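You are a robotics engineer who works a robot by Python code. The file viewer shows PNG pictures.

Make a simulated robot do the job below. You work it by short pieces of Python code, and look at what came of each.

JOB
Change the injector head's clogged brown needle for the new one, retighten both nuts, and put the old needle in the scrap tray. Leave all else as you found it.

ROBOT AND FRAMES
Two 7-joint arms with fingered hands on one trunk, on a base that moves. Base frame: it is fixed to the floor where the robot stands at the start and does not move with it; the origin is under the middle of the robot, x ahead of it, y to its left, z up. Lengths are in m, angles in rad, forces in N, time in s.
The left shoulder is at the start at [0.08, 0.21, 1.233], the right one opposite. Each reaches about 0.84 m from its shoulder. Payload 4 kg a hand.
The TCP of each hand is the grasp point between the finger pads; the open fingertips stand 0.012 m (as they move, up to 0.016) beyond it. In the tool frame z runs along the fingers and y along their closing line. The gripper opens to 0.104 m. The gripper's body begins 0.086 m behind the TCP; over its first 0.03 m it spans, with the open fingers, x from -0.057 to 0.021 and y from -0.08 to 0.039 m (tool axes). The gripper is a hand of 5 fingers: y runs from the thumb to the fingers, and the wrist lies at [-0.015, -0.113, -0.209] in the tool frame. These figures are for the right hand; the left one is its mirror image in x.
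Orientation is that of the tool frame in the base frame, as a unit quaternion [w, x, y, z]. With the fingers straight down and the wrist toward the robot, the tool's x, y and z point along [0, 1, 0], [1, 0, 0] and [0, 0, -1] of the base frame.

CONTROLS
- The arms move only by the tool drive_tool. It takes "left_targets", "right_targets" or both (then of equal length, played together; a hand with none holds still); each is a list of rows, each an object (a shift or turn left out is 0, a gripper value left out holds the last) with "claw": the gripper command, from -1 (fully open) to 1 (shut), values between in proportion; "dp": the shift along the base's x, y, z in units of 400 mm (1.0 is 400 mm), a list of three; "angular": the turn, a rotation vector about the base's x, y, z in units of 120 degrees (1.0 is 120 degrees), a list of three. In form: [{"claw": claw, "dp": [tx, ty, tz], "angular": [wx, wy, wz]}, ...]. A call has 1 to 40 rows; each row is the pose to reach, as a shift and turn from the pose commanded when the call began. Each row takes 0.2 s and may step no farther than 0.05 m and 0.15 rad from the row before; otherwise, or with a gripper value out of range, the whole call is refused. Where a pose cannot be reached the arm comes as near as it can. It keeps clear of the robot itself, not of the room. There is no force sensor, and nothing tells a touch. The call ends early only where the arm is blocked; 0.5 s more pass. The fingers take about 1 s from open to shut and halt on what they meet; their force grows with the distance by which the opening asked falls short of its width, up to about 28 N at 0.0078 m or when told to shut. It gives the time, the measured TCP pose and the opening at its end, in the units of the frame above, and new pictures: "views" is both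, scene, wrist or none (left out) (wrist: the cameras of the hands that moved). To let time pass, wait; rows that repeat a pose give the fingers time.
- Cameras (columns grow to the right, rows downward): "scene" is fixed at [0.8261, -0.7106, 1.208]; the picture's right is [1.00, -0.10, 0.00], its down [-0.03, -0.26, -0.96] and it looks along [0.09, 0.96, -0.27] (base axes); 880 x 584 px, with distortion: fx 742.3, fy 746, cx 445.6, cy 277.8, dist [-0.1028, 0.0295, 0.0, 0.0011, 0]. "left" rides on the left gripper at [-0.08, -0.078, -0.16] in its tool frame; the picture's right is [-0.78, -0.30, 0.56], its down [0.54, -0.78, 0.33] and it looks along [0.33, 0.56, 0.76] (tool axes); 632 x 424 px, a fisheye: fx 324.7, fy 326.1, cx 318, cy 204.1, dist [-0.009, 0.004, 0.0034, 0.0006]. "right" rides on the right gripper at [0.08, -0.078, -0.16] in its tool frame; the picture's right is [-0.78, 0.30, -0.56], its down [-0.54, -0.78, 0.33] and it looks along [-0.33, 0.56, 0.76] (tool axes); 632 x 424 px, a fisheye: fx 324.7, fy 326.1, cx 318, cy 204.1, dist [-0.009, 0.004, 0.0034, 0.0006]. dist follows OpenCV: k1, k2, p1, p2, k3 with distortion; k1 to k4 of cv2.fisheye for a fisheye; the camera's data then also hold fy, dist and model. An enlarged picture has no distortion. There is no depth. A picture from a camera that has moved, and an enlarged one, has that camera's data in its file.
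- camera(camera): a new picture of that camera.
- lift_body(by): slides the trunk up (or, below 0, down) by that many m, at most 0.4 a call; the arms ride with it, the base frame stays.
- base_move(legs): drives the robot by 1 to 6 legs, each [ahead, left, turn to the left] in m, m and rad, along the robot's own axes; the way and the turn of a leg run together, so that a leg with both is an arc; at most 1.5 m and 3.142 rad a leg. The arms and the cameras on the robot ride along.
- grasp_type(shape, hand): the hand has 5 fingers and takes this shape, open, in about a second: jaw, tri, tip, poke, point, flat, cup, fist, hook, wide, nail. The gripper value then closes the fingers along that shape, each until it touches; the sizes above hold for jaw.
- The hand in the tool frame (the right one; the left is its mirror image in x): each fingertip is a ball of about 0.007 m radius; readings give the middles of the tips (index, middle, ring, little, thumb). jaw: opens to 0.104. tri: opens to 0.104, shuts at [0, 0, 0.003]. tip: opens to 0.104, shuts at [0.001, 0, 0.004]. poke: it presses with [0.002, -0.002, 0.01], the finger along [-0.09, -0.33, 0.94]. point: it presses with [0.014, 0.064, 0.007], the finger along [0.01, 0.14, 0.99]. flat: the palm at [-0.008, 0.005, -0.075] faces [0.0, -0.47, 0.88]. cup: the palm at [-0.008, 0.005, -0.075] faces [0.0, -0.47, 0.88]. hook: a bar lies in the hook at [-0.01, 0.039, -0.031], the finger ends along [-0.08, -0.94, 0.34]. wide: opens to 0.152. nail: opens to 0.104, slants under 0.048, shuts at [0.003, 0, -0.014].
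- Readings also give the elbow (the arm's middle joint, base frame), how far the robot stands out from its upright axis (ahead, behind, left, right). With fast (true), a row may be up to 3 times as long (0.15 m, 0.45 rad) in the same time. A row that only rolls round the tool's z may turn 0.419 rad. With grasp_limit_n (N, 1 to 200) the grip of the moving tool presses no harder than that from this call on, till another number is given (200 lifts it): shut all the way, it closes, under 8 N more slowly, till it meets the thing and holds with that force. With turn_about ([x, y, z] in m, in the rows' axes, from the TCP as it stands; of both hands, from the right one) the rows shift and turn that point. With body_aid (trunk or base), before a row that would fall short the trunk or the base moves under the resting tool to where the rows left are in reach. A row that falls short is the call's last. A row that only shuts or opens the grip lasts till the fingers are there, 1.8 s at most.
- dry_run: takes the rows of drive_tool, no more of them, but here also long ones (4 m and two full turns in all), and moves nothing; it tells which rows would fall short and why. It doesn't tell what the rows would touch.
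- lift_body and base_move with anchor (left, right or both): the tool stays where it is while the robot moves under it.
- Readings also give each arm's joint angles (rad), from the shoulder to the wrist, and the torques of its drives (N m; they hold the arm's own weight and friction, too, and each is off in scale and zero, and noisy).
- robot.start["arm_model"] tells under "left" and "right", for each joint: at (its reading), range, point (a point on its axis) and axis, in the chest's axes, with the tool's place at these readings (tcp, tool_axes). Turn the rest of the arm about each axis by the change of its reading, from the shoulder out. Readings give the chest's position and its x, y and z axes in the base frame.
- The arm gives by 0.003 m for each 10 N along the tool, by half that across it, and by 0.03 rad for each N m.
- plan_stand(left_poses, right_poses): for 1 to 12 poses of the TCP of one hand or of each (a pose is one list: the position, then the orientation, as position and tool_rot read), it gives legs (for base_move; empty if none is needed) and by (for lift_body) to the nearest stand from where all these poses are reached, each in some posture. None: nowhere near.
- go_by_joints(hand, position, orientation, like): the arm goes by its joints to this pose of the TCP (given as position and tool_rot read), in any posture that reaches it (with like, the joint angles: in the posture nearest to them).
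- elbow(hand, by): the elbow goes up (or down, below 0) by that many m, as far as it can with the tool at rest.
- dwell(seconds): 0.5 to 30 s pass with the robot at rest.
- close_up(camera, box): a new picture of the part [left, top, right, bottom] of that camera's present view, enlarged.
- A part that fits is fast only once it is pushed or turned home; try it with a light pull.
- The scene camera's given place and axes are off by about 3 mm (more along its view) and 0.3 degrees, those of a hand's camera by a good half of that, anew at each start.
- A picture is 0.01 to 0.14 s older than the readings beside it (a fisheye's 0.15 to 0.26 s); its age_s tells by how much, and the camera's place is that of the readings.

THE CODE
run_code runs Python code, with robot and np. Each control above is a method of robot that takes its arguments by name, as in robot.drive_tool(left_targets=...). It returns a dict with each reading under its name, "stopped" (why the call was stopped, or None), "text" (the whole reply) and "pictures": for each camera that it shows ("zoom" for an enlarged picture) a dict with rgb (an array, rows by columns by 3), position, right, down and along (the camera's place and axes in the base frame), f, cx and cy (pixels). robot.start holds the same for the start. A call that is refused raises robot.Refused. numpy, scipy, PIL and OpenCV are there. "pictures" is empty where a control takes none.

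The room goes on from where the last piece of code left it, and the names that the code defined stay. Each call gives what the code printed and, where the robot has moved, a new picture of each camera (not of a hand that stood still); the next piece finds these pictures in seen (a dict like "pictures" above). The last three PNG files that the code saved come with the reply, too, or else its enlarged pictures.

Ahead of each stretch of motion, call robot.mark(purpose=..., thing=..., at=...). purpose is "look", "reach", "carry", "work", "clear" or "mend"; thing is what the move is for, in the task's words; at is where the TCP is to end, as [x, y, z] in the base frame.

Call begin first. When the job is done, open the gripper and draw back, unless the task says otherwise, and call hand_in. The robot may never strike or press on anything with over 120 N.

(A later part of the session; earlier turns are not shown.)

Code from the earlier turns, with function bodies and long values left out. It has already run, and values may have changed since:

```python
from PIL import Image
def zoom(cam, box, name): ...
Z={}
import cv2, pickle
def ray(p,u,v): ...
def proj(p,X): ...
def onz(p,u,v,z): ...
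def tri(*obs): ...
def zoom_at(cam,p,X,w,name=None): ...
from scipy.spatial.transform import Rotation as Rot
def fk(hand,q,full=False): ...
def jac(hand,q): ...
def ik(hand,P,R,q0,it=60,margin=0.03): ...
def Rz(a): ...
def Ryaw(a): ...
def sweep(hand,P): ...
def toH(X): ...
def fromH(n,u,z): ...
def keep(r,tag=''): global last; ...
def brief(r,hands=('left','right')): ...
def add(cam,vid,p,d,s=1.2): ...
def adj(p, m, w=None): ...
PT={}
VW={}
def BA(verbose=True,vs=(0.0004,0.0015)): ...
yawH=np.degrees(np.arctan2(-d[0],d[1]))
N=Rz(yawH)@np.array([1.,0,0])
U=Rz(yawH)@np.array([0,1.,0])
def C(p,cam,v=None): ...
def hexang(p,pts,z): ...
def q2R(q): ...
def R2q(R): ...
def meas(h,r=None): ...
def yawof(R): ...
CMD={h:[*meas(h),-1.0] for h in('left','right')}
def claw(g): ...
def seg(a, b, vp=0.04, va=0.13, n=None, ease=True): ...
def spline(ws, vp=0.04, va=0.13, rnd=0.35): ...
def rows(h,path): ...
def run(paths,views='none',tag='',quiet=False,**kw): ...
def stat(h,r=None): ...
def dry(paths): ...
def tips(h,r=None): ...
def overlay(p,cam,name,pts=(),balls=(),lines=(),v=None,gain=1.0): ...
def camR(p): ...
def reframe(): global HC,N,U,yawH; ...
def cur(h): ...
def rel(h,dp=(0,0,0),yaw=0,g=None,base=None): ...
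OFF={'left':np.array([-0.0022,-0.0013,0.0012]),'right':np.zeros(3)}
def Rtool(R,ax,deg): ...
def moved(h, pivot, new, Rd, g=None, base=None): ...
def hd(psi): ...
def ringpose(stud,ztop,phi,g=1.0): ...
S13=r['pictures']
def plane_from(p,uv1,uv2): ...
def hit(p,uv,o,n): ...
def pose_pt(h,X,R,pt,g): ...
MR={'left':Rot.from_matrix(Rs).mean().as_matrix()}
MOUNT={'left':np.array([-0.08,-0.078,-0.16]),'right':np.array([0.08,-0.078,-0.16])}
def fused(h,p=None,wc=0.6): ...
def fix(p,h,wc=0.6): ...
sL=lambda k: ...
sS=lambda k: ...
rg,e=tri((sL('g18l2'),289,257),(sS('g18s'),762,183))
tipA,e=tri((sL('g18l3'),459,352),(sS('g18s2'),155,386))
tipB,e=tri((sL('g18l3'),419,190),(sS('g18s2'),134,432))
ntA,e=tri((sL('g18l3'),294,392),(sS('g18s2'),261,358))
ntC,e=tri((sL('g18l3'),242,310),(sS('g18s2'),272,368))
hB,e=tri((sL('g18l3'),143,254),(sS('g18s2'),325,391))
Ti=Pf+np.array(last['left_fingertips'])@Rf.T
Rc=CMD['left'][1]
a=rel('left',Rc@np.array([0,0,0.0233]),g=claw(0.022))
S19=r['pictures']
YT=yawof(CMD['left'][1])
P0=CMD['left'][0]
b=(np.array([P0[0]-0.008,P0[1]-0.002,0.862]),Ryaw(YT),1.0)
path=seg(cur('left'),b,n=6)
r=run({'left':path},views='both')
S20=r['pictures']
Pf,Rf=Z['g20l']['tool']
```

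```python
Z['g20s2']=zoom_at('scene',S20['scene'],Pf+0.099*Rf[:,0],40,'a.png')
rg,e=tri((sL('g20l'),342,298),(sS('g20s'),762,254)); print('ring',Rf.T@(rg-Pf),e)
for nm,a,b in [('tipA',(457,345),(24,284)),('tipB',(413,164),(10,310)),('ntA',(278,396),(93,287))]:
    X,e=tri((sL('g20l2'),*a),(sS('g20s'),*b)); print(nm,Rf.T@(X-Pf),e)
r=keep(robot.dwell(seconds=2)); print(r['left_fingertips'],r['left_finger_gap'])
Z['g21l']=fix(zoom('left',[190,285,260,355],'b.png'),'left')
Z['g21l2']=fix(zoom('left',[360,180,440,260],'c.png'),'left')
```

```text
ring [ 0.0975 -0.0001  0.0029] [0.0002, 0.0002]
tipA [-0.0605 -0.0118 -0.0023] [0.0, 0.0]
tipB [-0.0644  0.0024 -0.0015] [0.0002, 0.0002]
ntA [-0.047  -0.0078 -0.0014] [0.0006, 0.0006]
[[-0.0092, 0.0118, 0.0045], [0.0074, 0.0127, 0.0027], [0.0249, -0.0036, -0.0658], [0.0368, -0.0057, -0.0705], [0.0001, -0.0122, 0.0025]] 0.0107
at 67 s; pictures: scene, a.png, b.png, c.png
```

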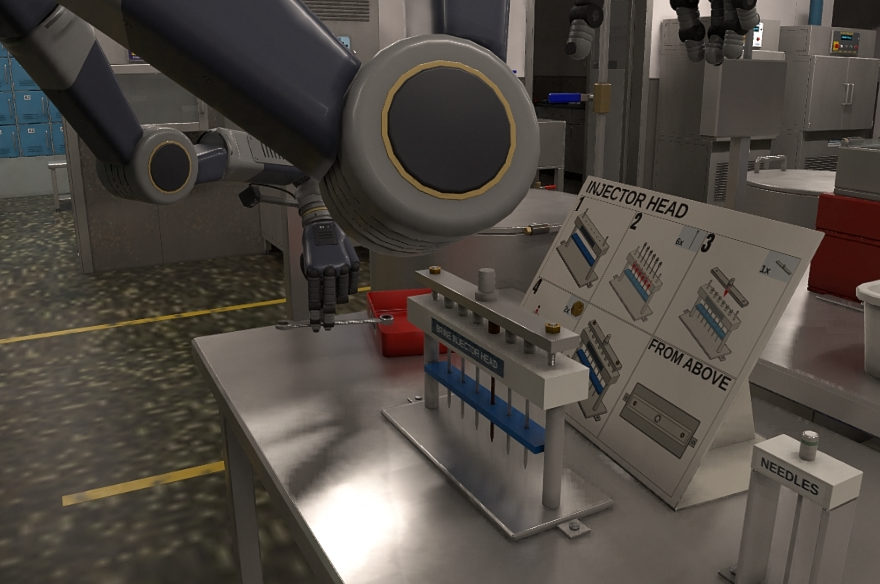

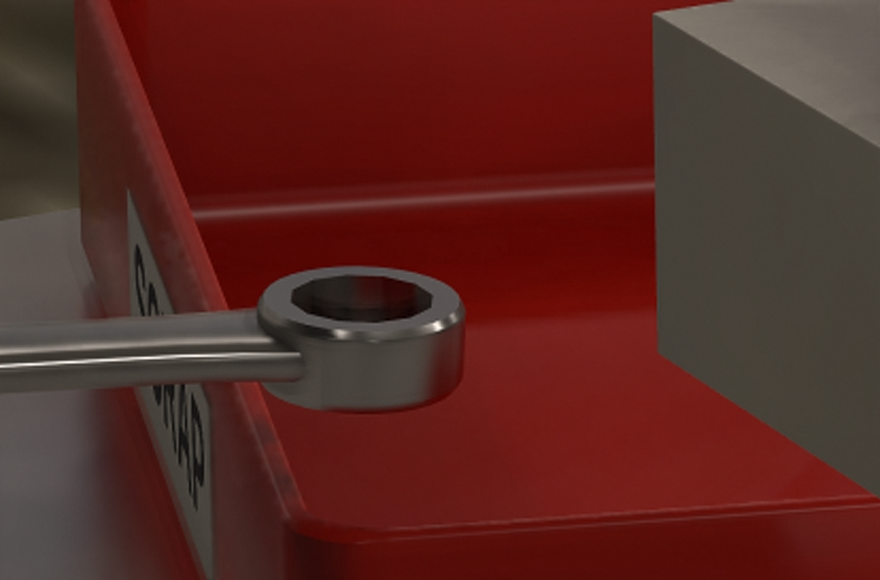

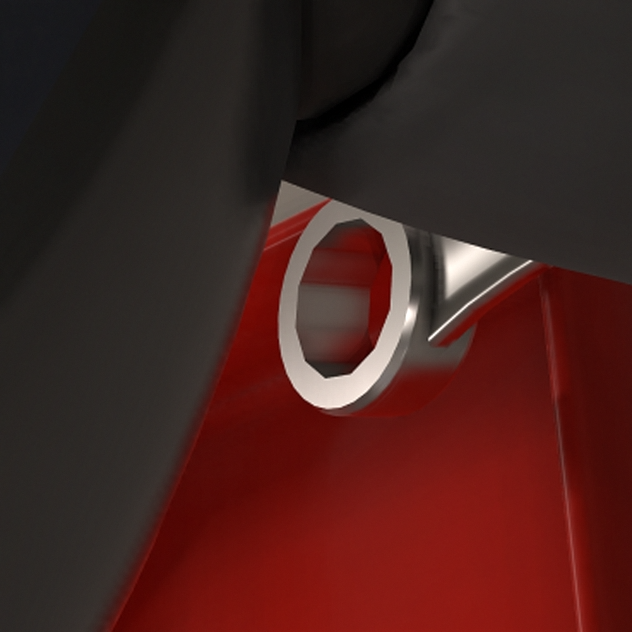

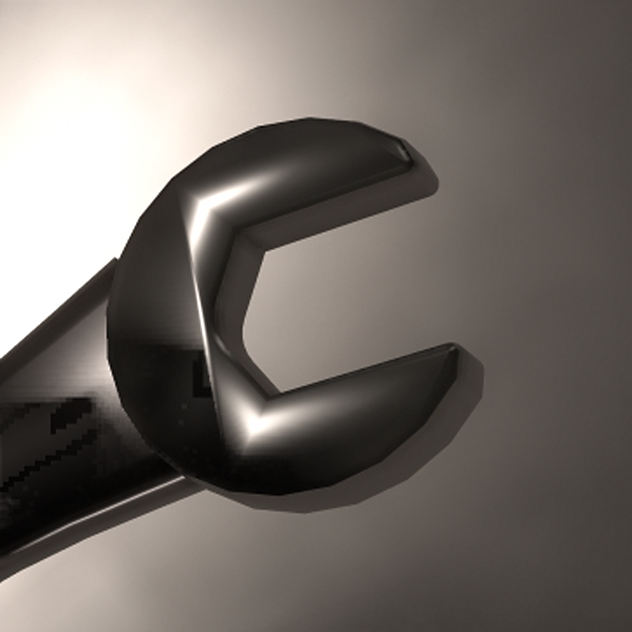

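```python
RING_T=np.array([0.0975,-0.0001,0.0032]); WX=np.array([1,-0.002,0.043]); WX/=np.linalg.norm(WX); WROLL=1.0
def wframe():
    # wrench axes in the tool frame: x toward ring, z down
    y=np.cross([0,0,1.],WX); y/=np.linalg.norm(y); z=np.cross(WX,y)
    return np.array([WX,y,z]).T@Rot.from_euler('x',WROLL,degrees=True).as_matrix()
def ringpose(stud,ztop,phiw,g=1.0,dxy=(0,0,0)):
    R=Ryaw(yawH+phiw-180)@wframe().T; X=np.array([stud[0],stud[1],ztop])+dxy
    return (X-R@RING_T-OFF['left'],R,g)
print(wframe()[:,1])
end=ringpose(PT['sL'],1.002,90)
w1=rel('left',[-0.01,-0.01,0.07])
w2=(fromH(-0.095,0.22,1.02)-OFF['left'],end[1],1.0)
w3=(end[0]+[0,0,0.014],end[1],1.0)
path=spline([cur('left'),w1,w2,w3,end],vp=0.03,va=0.1,rnd=0.5)
for p in path: print(toH(p[0]+OFF['left']+p[1]@RING_T))
robot.mark(purpose='carry',thing='wrench onto the left nut',at=[float(x) for x in end[0]-[0,0,0.012]])
r=run({'left':path},views='both')
print(r['left_fingertips'],r['left_joint torques'],r['left_joint angles'])
S22=r['pictures']
Z['h2s']=zoom_at('scene',S22['scene'],PT['sL']+[0,0,0.004],55,'a.png')
Z['h2l']=fix(zoom('left',[190,285,260,355],'b.png'),'left')
Z['h2r']=zoom_at('right',S13['right'],PT['sL']+[0,0,0.004],50,'c.png')
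```

```text
[0.0012 0.9998 0.0174]
[0.0296 0.3297 0.8667]
[0.0259 0.3282 0.8863]
[0.0209 0.3251 0.9132]
[0.0168 0.3141 0.937 ]
[0.0138 0.295  0.9558]
[0.0111 0.2754 0.9728]
[0.0082 0.2559 0.9898]
[0.0051 0.2352 1.0073]
[0.0028 0.2112 1.0178]
[0.0017 0.1844 1.0193]
[0.001  0.1564 1.018 ]
[0.0004 0.1296 1.0141]
[0.     0.1163 1.0067]
[0.    0.115 1.002]
t69.9 left H [-0.0978  0.1123  0.9984] yawH -90.2 err mm [-1.4 -3.6 -1.5] deg [-0.13  0.3  -0.06] gap 0.0106
[[-0.0092, 0.0118, 0.0045], [0.0074, 0.0127, 0.0027], [0.0249, -0.0036, -0.0658], [0.0368, -0.0057, -0.0705], [0.0001, -0.0122, 0.0025]] [-0.2, 7.33, 1.92, 4.38, 1.06, 0.61, -0.09] [0.649, 0.501, -0.775, 1.637, 1.016, -1.728, -1.166]
at 70 s; pictures: scene, left, a.png, b.png, c.png
```

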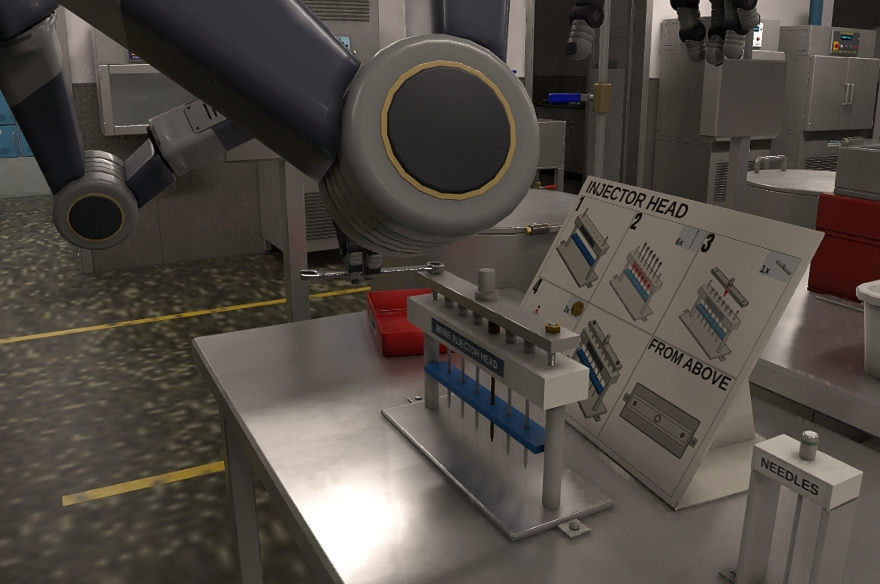

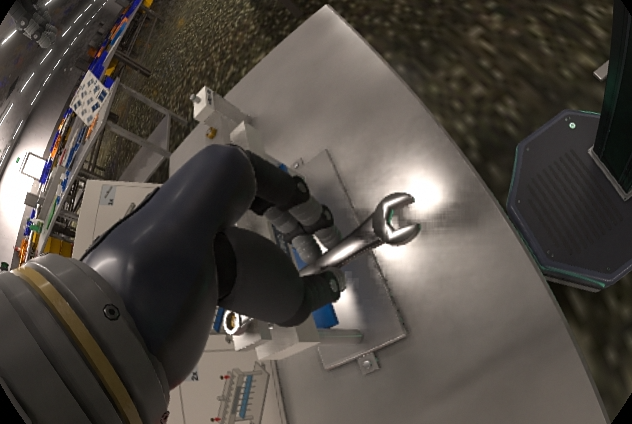

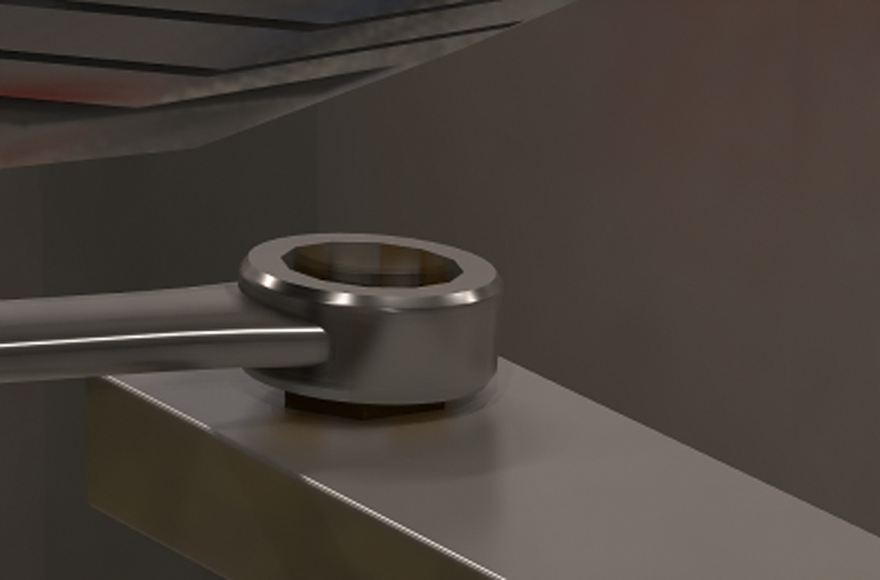

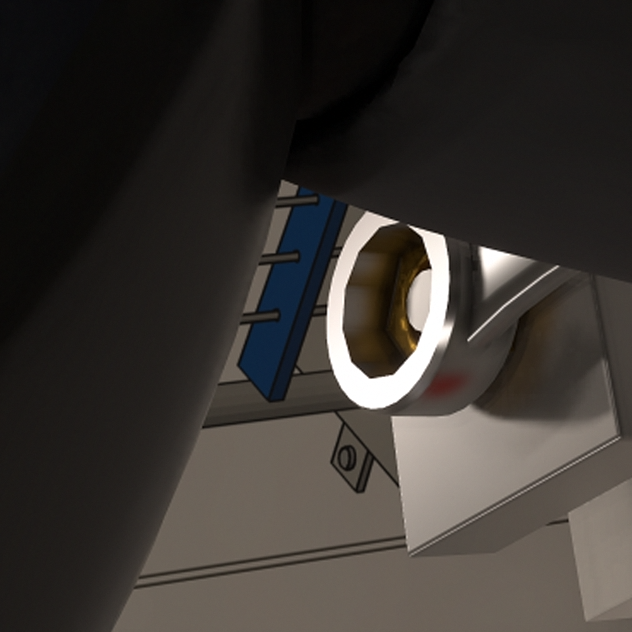

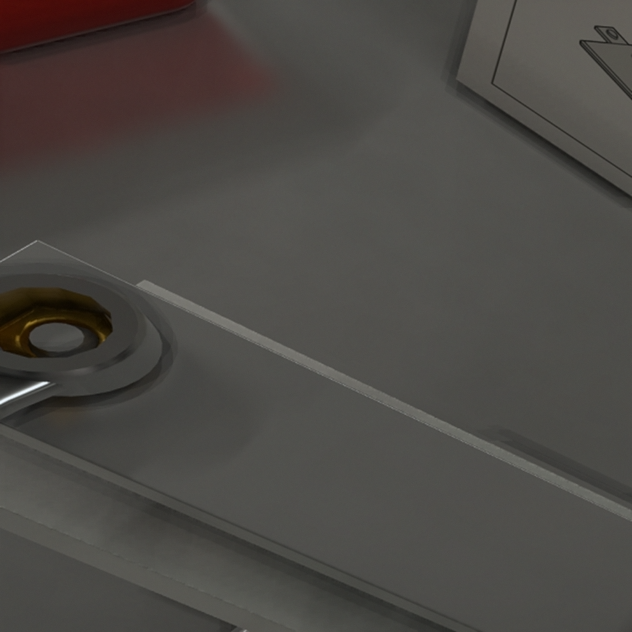

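```python
Z['h2s2']=zoom('scene',[290,235,450,300],'a.png')
Z['h2l2']=fix(zoom('left',[360,180,440,260],'b.png'),'left')
add('left','l22',Z['h2l'],dict(ring22=(388,300),barBL=(411,555),barFL=(619,436)),1.5)
add('scene','s',Z['h2s'],dict(ring22=(372,264)),2)
add('right','r1',Z['h2r'],dict(ring22=(47,322)),3)
BA(False,vs=(0.0012,0.0015)); reframe()
print(PT['ring22'],toH(PT['ring22']),toH(PT['sL']),PT['barFL'],VW['l22']*1000)
q=C(Z['h2l'],'left','l22'); Rf=camR(adj(Z['h2l'],VW['l22']))@MR['left'].T; Pf=adj(Z['h2l'],VW['l22'])['position']-Rf@MOUNT['left']
print('true-cmd',(Pf-CMD['left'][0])*1000,'ring in tool',Rf.T@(PT['ring22']-Pf))
```

```text
[0.9006 0.122  0.9927] [0.0003 0.115  0.9927] [-0.      0.115   0.9887] [0.8781 0.1338 0.9812] [ 0.8913  0.6655  0.4196 -0.3902  0.4575 -0.2968]
true-cmd [-2.4474 -1.3781 -0.8489] ring in tool [0.0977 0.0001 0.0103]
at 70 s; pictures: a.png, b.png
```

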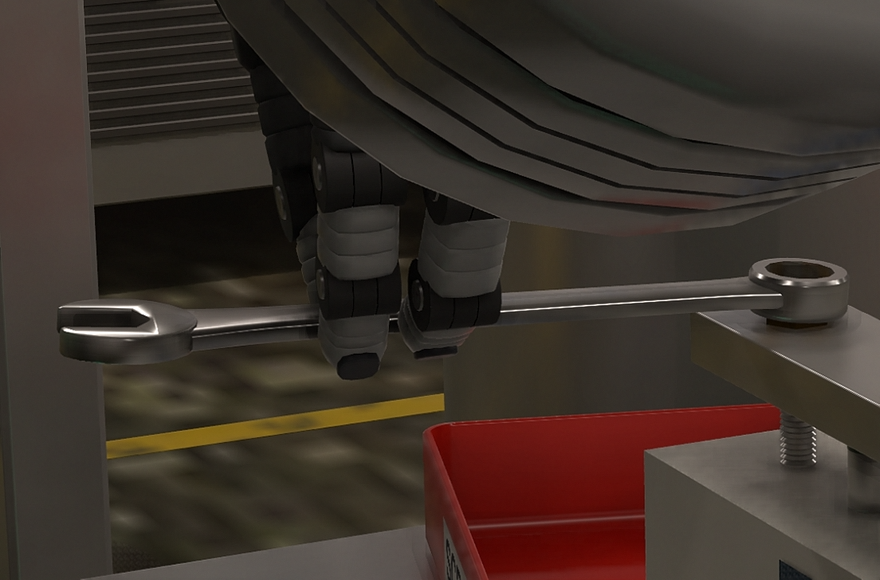

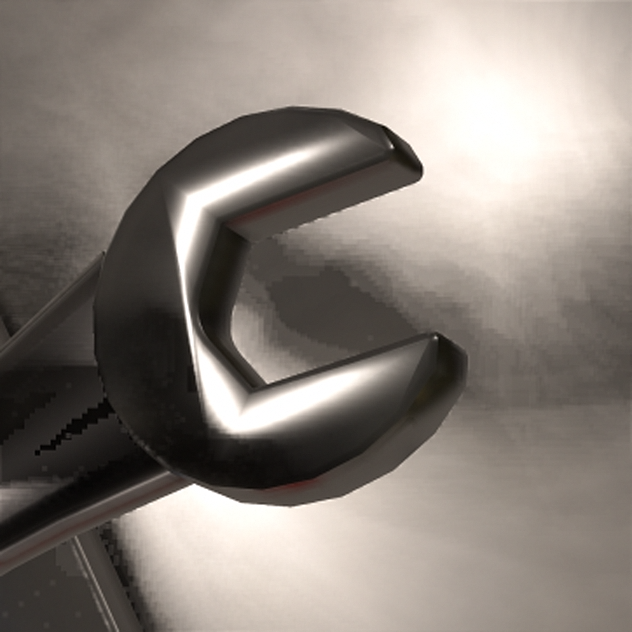

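```python
robot.mark(purpose='work',thing='left nut',at=[float(x) for x in CMD['left'][0]-[0,0,0.0115]])
a=rel('left',[0,0,-0.0115])
r=run({'left':seg(cur('left'),a,n=4)},views='both')
print(r['left_fingertips'],r['left_joint torques'],r['left_joint angles'])
Z['h3s']=zoom_at('scene',r['pictures']['scene'],PT['sL']+[0,0,0.004],55,'a.png')
Z['h3l']=fix(zoom('left',[190,285,260,355],'b.png'),'left')
Z['h3s2']=zoom('scene',[290,235,450,300],'c.png')
```

```text
t71.0 left H [-0.0969  0.1157  0.9904] yawH -90.1 err mm [-1.8 -0.7  2. ] deg [-0.07 -0.04  0.05] gap 0.0106
[[-0.0092, 0.0118, 0.0045], [0.0074, 0.0127, 0.0027], [0.0249, -0.0036, -0.0658], [0.0368, -0.0057, -0.0705], [-0.0009, -0.0117, 0.003]] [-0.57, 7.2, 1.58, 4.19, 0.96, 0.49, -0.05] [0.661, 0.476, -0.78, 1.625, 1.0, -1.709, -1.197]
at 71 s; pictures: scene, left, a.png, b.png, c.png
```

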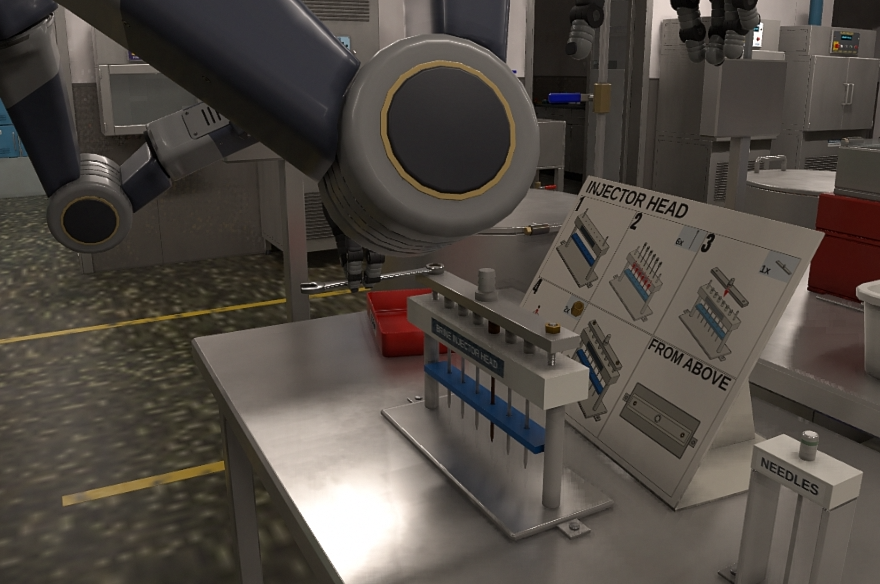

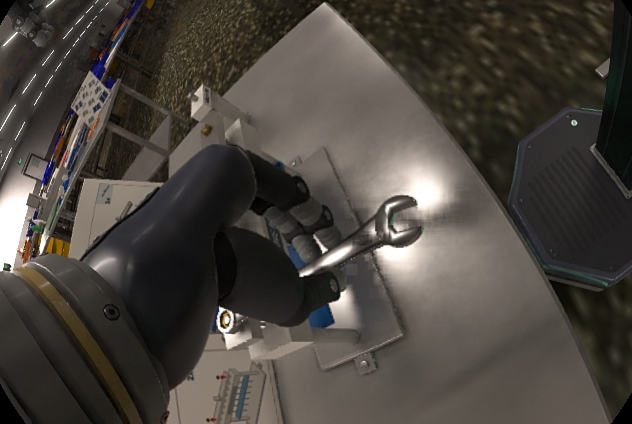

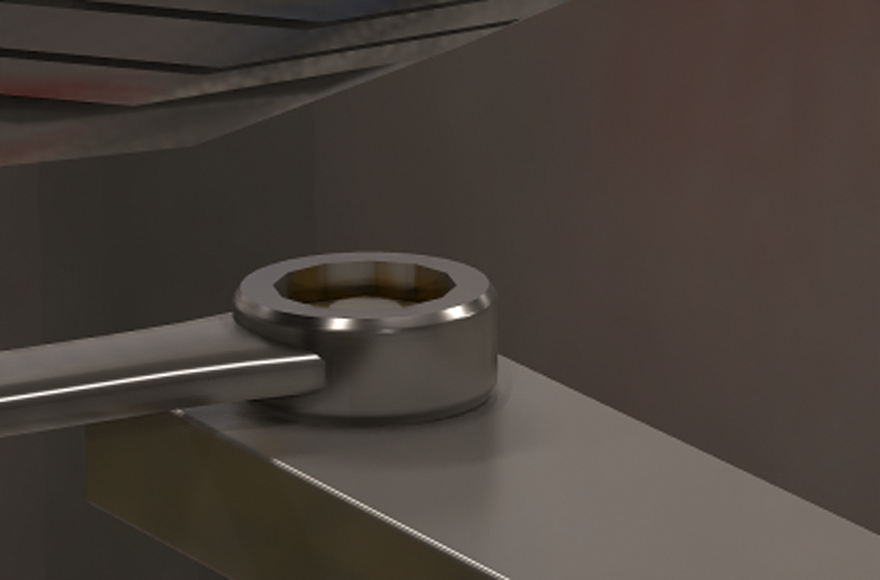

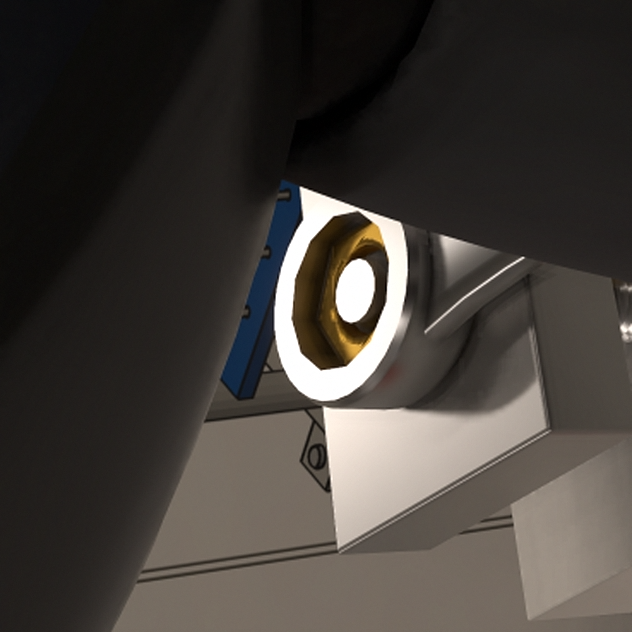

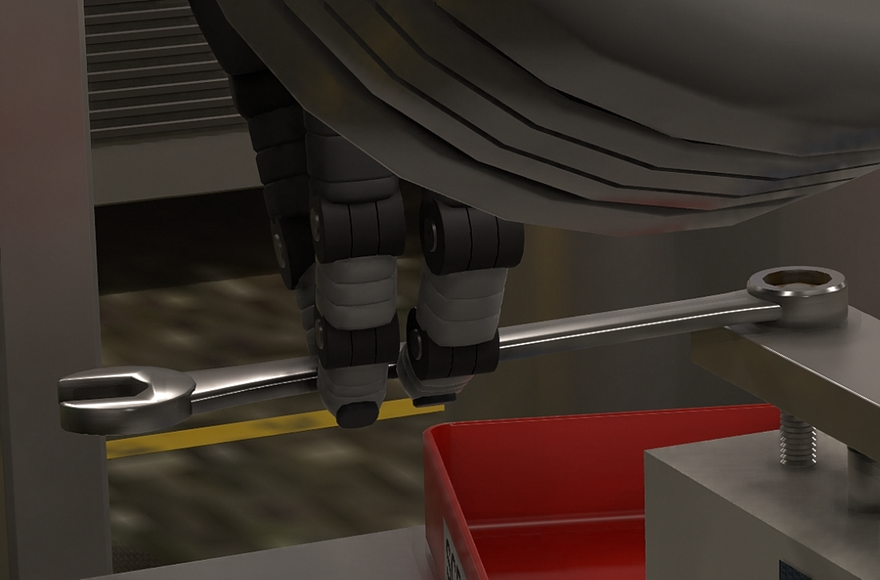

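```python
def wrenchload(h,r,r0):
    q=np.array(r[h+'_joint angles']); J,P,R=jac(h,q)
    dt=np.array(r[h+'_joint torques'])-np.array(r0[h+'_joint torques'])
    W=np.array([1,1,1,1,2,2,3.])
    F=np.linalg.lstsq(J[:3].T*W[:,None],dt*W,rcond=None)[0]
    return R.T@F   # force the hand exerts, tool axes
def arc(h,c,deg,step=2.0,base=None,dz=0):
    P,R,g=base or CMD[h]; c=np.array([c[0],c[1],0])-OFF[h]*[1,1,0]
    n=max(1,int(np.ceil(abs(deg)/step-1e-6)))
    return [(c+Rz(deg*i/n)@(P-c)+[0,0,dz*i/n],Rz(deg*i/n)@R,g) for i in range(1,n+1)]
rb=last; SEATL=cur('left')
r=run({'left':arc('left',PT['sL'],4)},views='both')
print(r['left_fingertips'],r['left_joint torques'],wrenchload('left',r,rb))
Z['h4l']=fix(zoom('left',[190,285,260,355],'b.png'),'left')
Z['h4s2']=zoom('scene',[290,235,450,300],'c.png')
```

```text
t71.8 left H [-0.0989  0.1083  0.9888] yawH -86.1 err mm [-3.6 -2.1  0.4] deg [-0.08  0.09  0.06] gap 0.0106
[[-0.0092, 0.0118, 0.0045], [0.0074, 0.0127, 0.0027], [0.0249, -0.0036, -0.0658], [0.0368, -0.0057, -0.0705], [0.0004, -0.0125, 0.0024]] [-0.02, 6.75, 1.59, 4.26, 0.95, 0.47, -0.02] [-0.3205 -0.3893  0.1711]
at 72 s; pictures: scene, left, b.png, c.png
```

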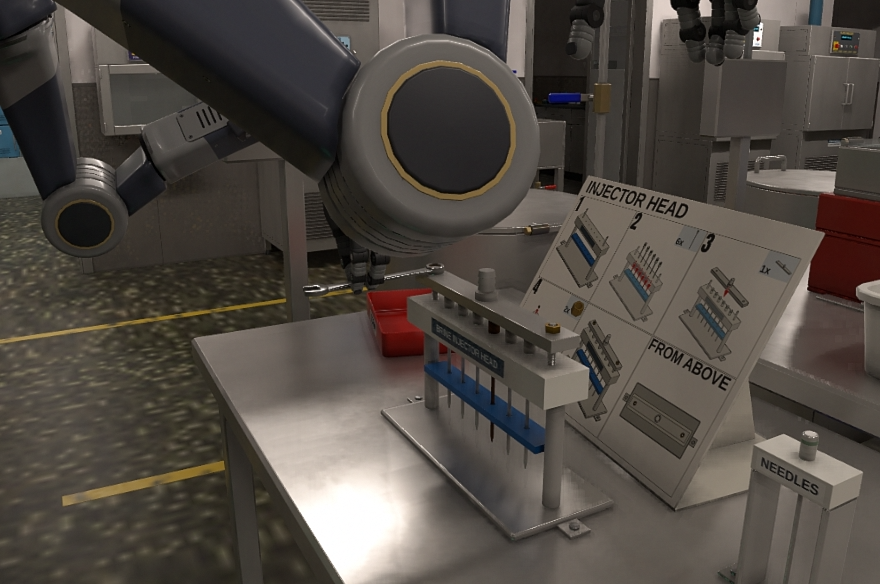

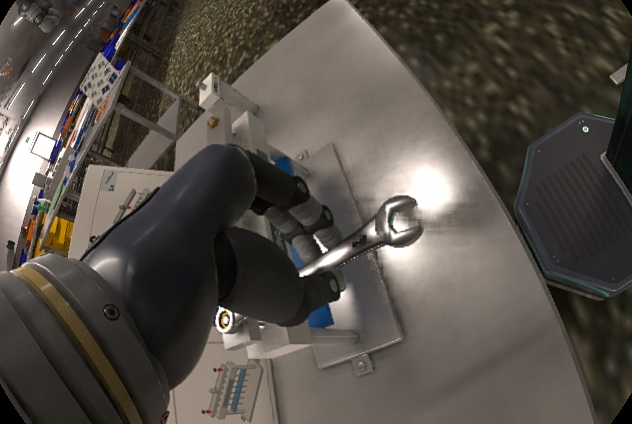

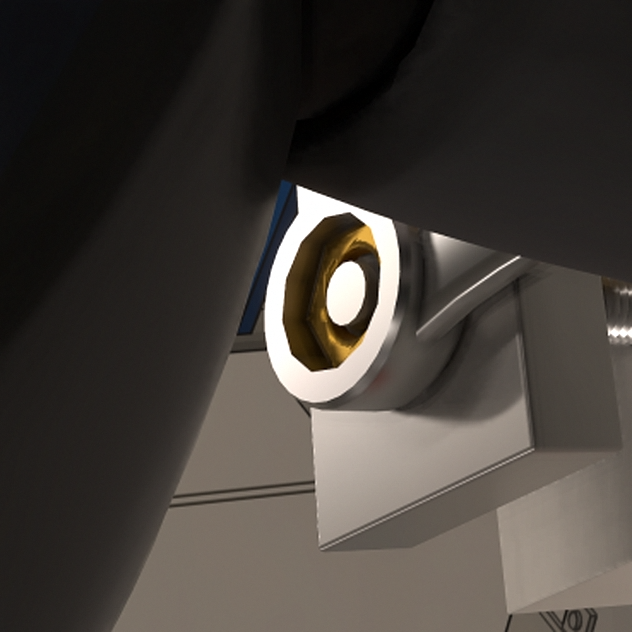

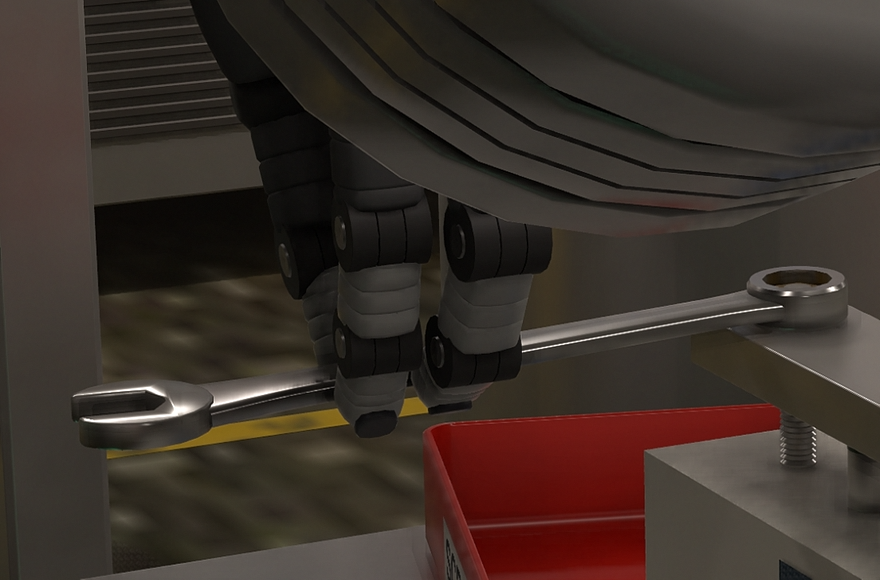

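```python
angL=4
def tipsy(r,h='left'):
    t=np.array(r[h+'_fingertips']); return np.round(t[[0,1,4]]*1000,1).tolist()
for i in range(5):
    r=run({'left':arc('left',PT['sL'],3,step=3)},quiet=True); angL+=3
    F=wrenchload('left',r,rb); P,R=meas('left')
    print(angL,'F',np.round(F,1),'lag mm',np.round(R.T@(P-CMD['left'][0]-OFF['left'])*1000,1),tipsy(r),r['left_joint torques'])
    if abs(F[1])>5: break
Z['h5l']=fix(zoom('left',[190,285,260,355],'b.png'),'left')
Z['h5s2']=zoom('scene',[290,235,450,300],'c.png')
Z['h5r']=zoom_at('right',S13['right'],PT['sL']+[0,0,0.004],40,'a.png')
```

```text
7 F [-0.  -0.5 -0.9] lag mm [-0.3 -1.5 -0.8] [[-9.2, 11.8, 4.5], [7.4, 12.7, 2.7], [0.4, -12.5, 2.4]] [-0.23, 7.32, 1.71, 4.47, 0.99, 0.5, -0.08]
10 F [ 0.8  0.5 -0. ] lag mm [-1.7 -0.1 -0.4] [[-9.2, 11.8, 4.5], [7.4, 12.7, 2.7], [-0.6, -12.4, 2.9]] [-0.96, 7.48, 1.67, 4.39, 0.83, 0.67, -0.03]
13 F [-0.3  0.5  0.8] lag mm [-1.4  0.9  0.6] [[-9.2, 11.8, 4.5], [7.4, 12.7, 2.7], [-0.6, -12.4, 2.9]] [-0.36, 6.31, 1.22, 4.47, 0.94, 0.57, 0.0]
16 F [-0.2  1.2  1.3] lag mm [-1.  -0.1 -0.4] [[-9.2, 11.8, 4.5], [9.1, 12.4, 4.1], [-0.6, -12.4, 2.9]] [-0.91, 6.12, 1.3, 4.58, 0.82, 0.63, -0.01]
19 F [0.7 1.4 1.1] lag mm [-1.6  0.2  0.4] [[-9.2, 11.8, 4.5], [9.1, 12.4, 4.1], [-0.6, -12.4, 2.9]] [-0.9, 6.91, 1.4, 4.3, 0.83, 0.76, -0.09]
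at 75 s; pictures: scene, left, b.png, c.png, a.png
```

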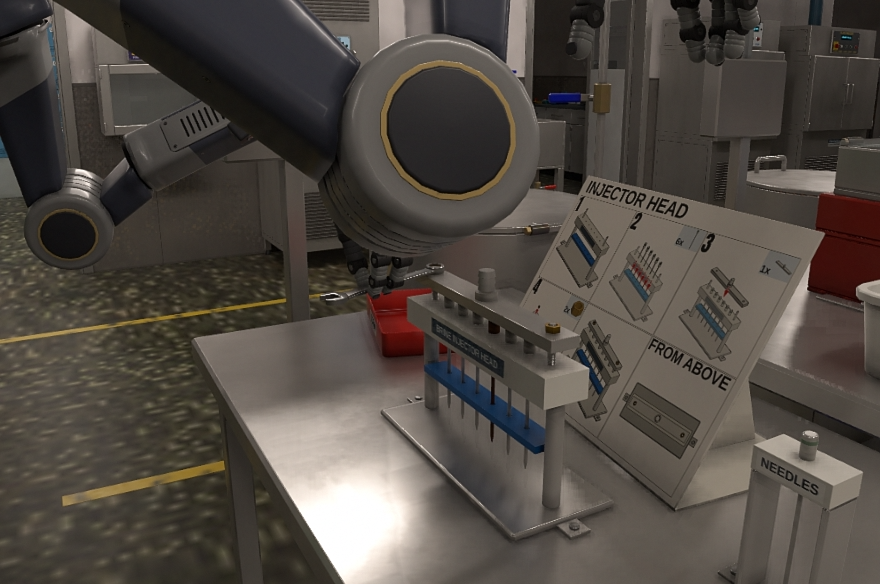

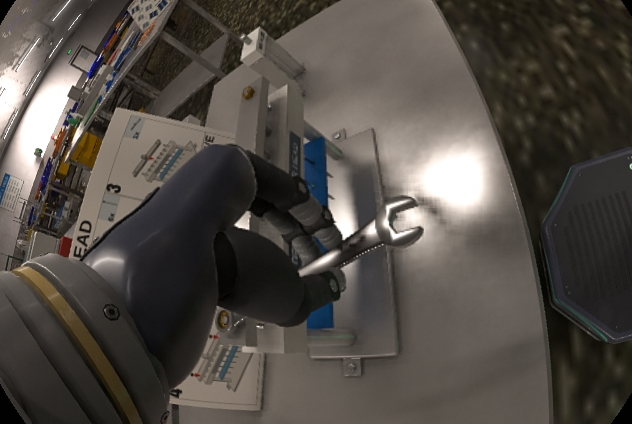

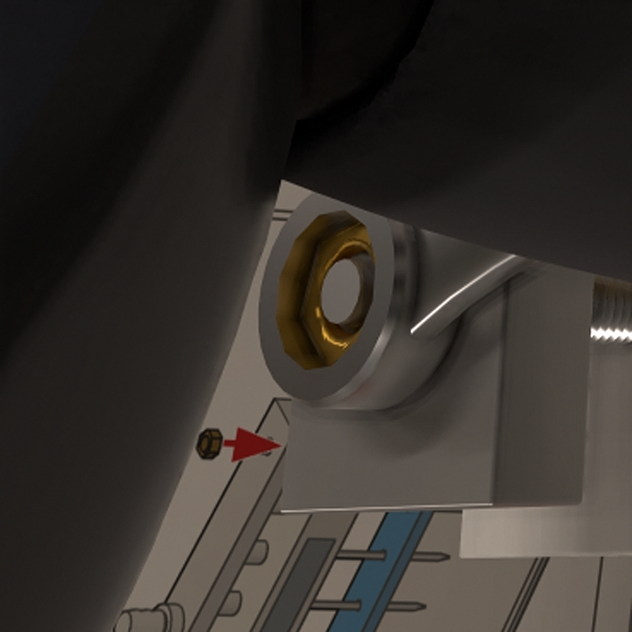

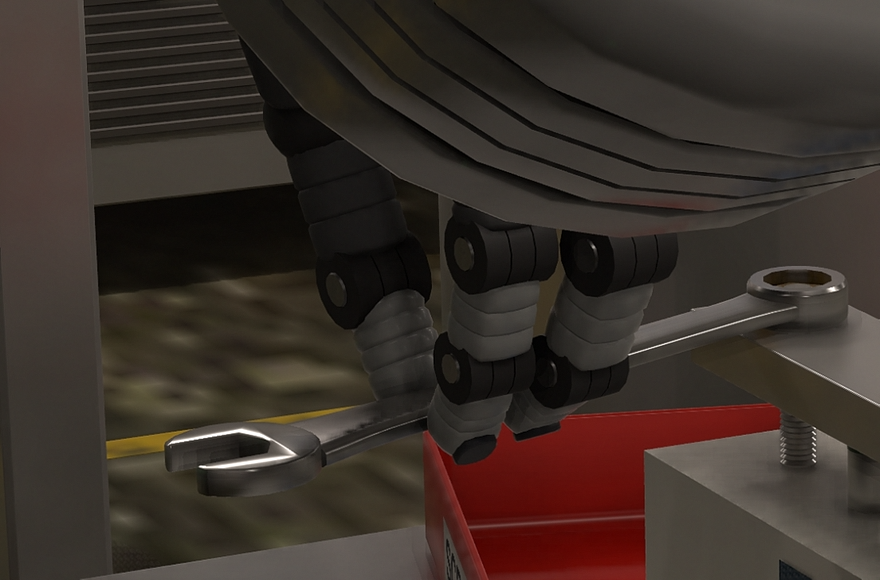

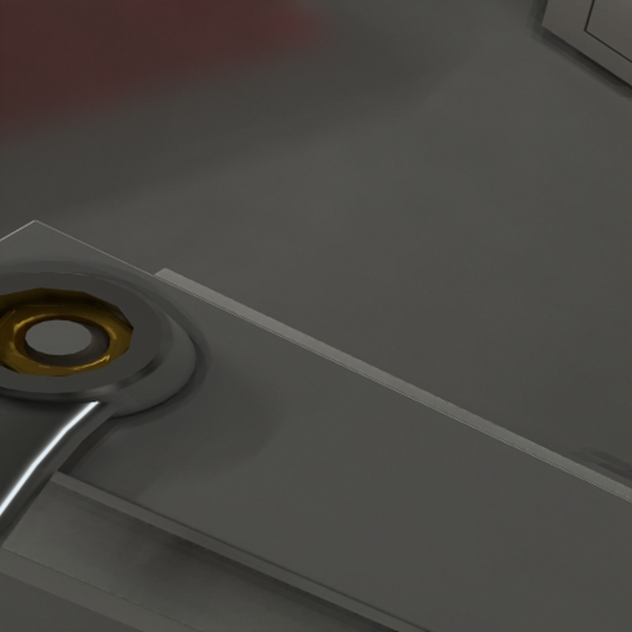

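```python
def topview(p,cam,X,z,half=0.014,name='a.png',v=None,gain=1.5,npx=700):
    # rectified view of the plane z around X; up = head's n, left = head's u
    q=C(p,cam,v); s=np.linspace(half,-half,npx)
    G=np.array([X[0],X[1],z])+s[:,None,None]*N+s[None,:,None]*U
    uv=proj(q,G.reshape(-1,3)).reshape(npx,npx,2).astype('float32')
    im=cv2.remap(p['rgb'],uv[...,0],uv[...,1],cv2.INTER_CUBIC)
    im=(255*np.clip(im/255.*gain,0,1)**0.8).astype('uint8')
    if name: Image.fromarray(im).save(name)
    return im
Z['h5l3']=fix(zoom('left',[205,300,245,340],'x.png'),'left')
a=topview(Z['h5r'],'right',PT['sL'],0.9875,name=None,v='r1',npx=500,gain=2.5)
b=topview(Z['h5l3'],'left',PT['sL'],0.9875,name=None,npx=500,gain=2)
c=topview(Z['h1r'],'right',PT['sL'],0.9875,name=None,v='r1',npx=500,gain=2.5)
d=topview(Z['h3l'],'left',PT['sL'],0.9875,name=None,npx=500,gain=1.2)
Image.fromarray(np.vstack([np.hstack([c,d]),np.hstack([a,b])])).save('a.png')
import os; os.remove('x.png')
```

```text
at 75 s; pictures: a.png
```

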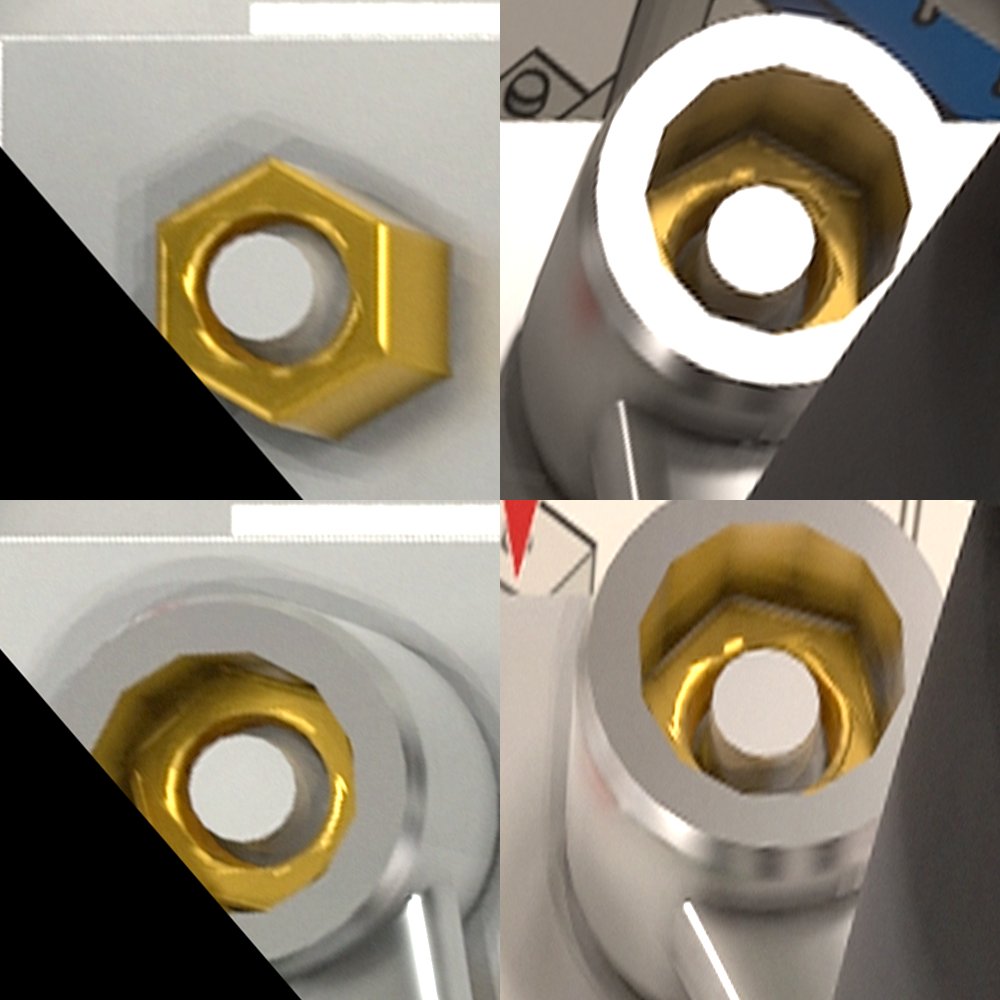

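```python
r=run({'left':arc('left',PT['sL'],36,step=6)},views='both'); angL+=36
F=wrenchload('left',r,rb); print(angL,F,tipsy(r))
Z['h6l']=fix(zoom('left',[205,300,245,340],'x.png'),'left')
Z['h6r']=zoom_at('right',S13['right'],PT['sL']+[0,0,0.004],40)
a=topview(Z['h6r'],'right',PT['sL'],0.9875,name=None,v='r1',npx=500,gain=2.5)
b=topview(Z['h6l'],'left',PT['sL'],0.9875,name=None,npx=500,gain=2)
Image.fromarray(np.hstack([a,b])).save('a.png'); os.remove('x.png')
Z['h6s2']=zoom('scene',[350,235,510,340],'c.png')
```

```text
t77.4 left H [-0.0574  0.0353  0.9879] yawH -35.2 err mm [-3.1 -1.6 -0.5] deg [-0.2  -0.42 -0.1 ] gap 0.0104
55 [2.4718 1.464  0.7396] [[-9.2, 11.8, 3.5], [8.1, 11.9, 3.4], [-0.6, -12.4, 2.9]]
at 77 s; pictures: scene, left, a.png, c.png
```

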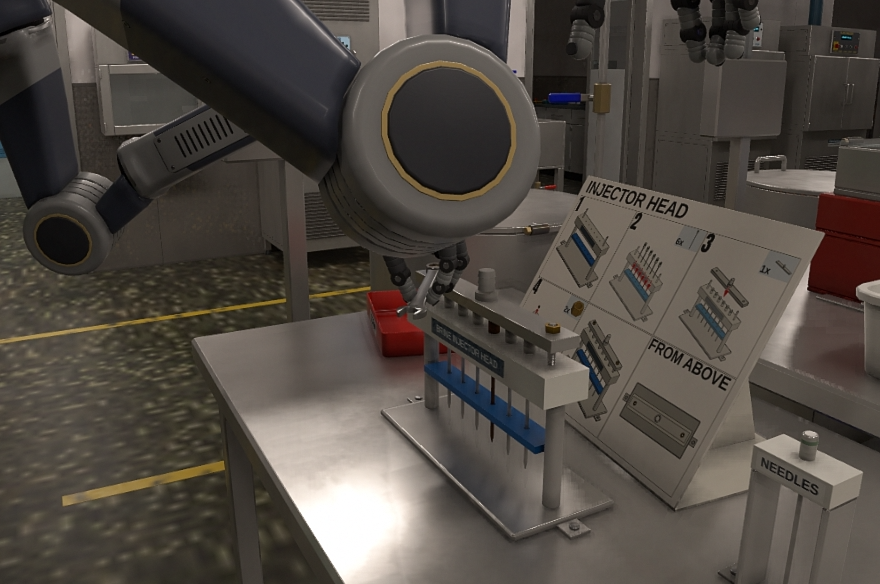

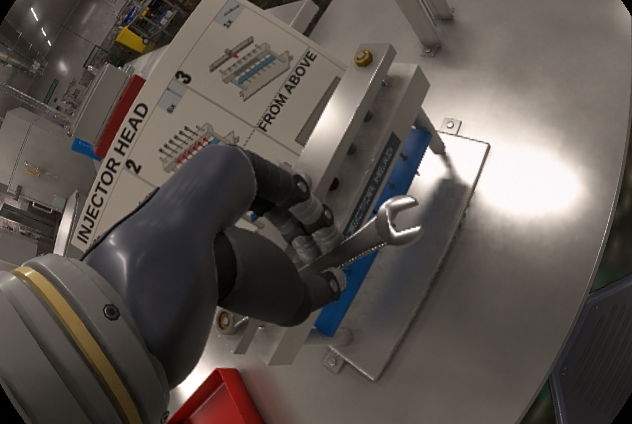

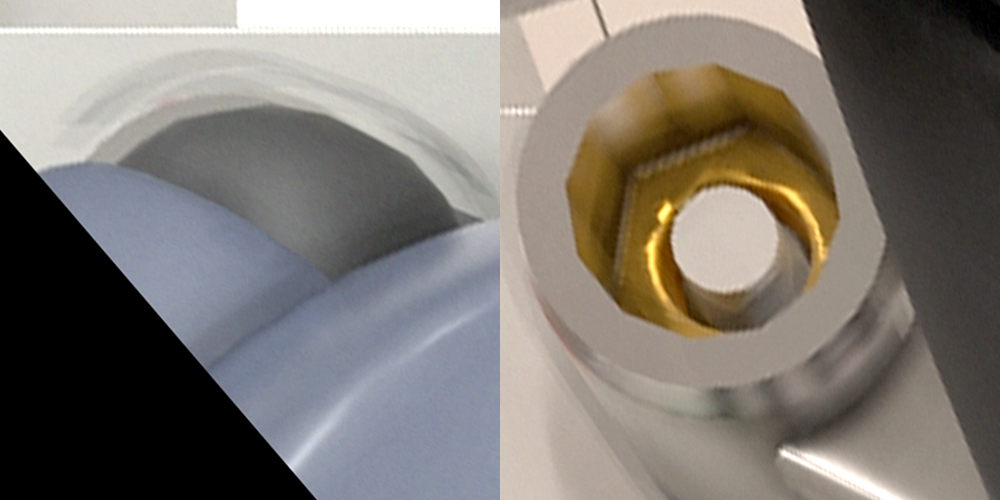

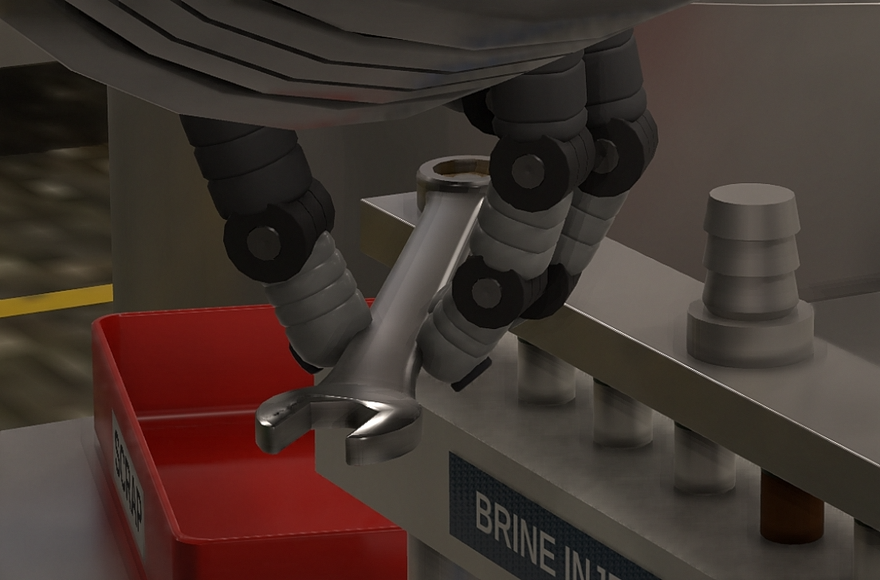

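```python
robot.mark(purpose='clear',thing='left nut',at=[float(x) for x in CMD['left'][0]+[0,0,0.022]])
rb2=last
p1=arc('left',PT['sL'],-3,step=3)
top=(p1[-1][0]+[0,0,0.022],p1[-1][1],1.0)
r=run({'left':p1+seg(p1[-1],top,n=5)},views='both')
print(wrenchload('left',r,rb2),tipsy(r))
Z['h7l']=fix(zoom('left',[190,285,260,355],'a.png'),'left')
Z['h7l2']=fix(zoom('left',[360,180,440,260],'b.png'),'left')
Z['h7s2']=zoom('scene',[370,235,490,320],'c.png')
```

```text
t79.1 left H [-0.0616  0.0395  1.0118] yawH -38.3 err mm [-3.7 -0.7  1.4] deg [-0.17 -0.36 -0.12] gap 0.0051
[-1.4313  0.9109  0.9265] [[-8.4, 9.0, 2.7], [9.2, 7.0, 2.7], [0.2, -4.7, 1.5]]
at 79 s; pictures: scene, left, a.png, b.png, c.png
```

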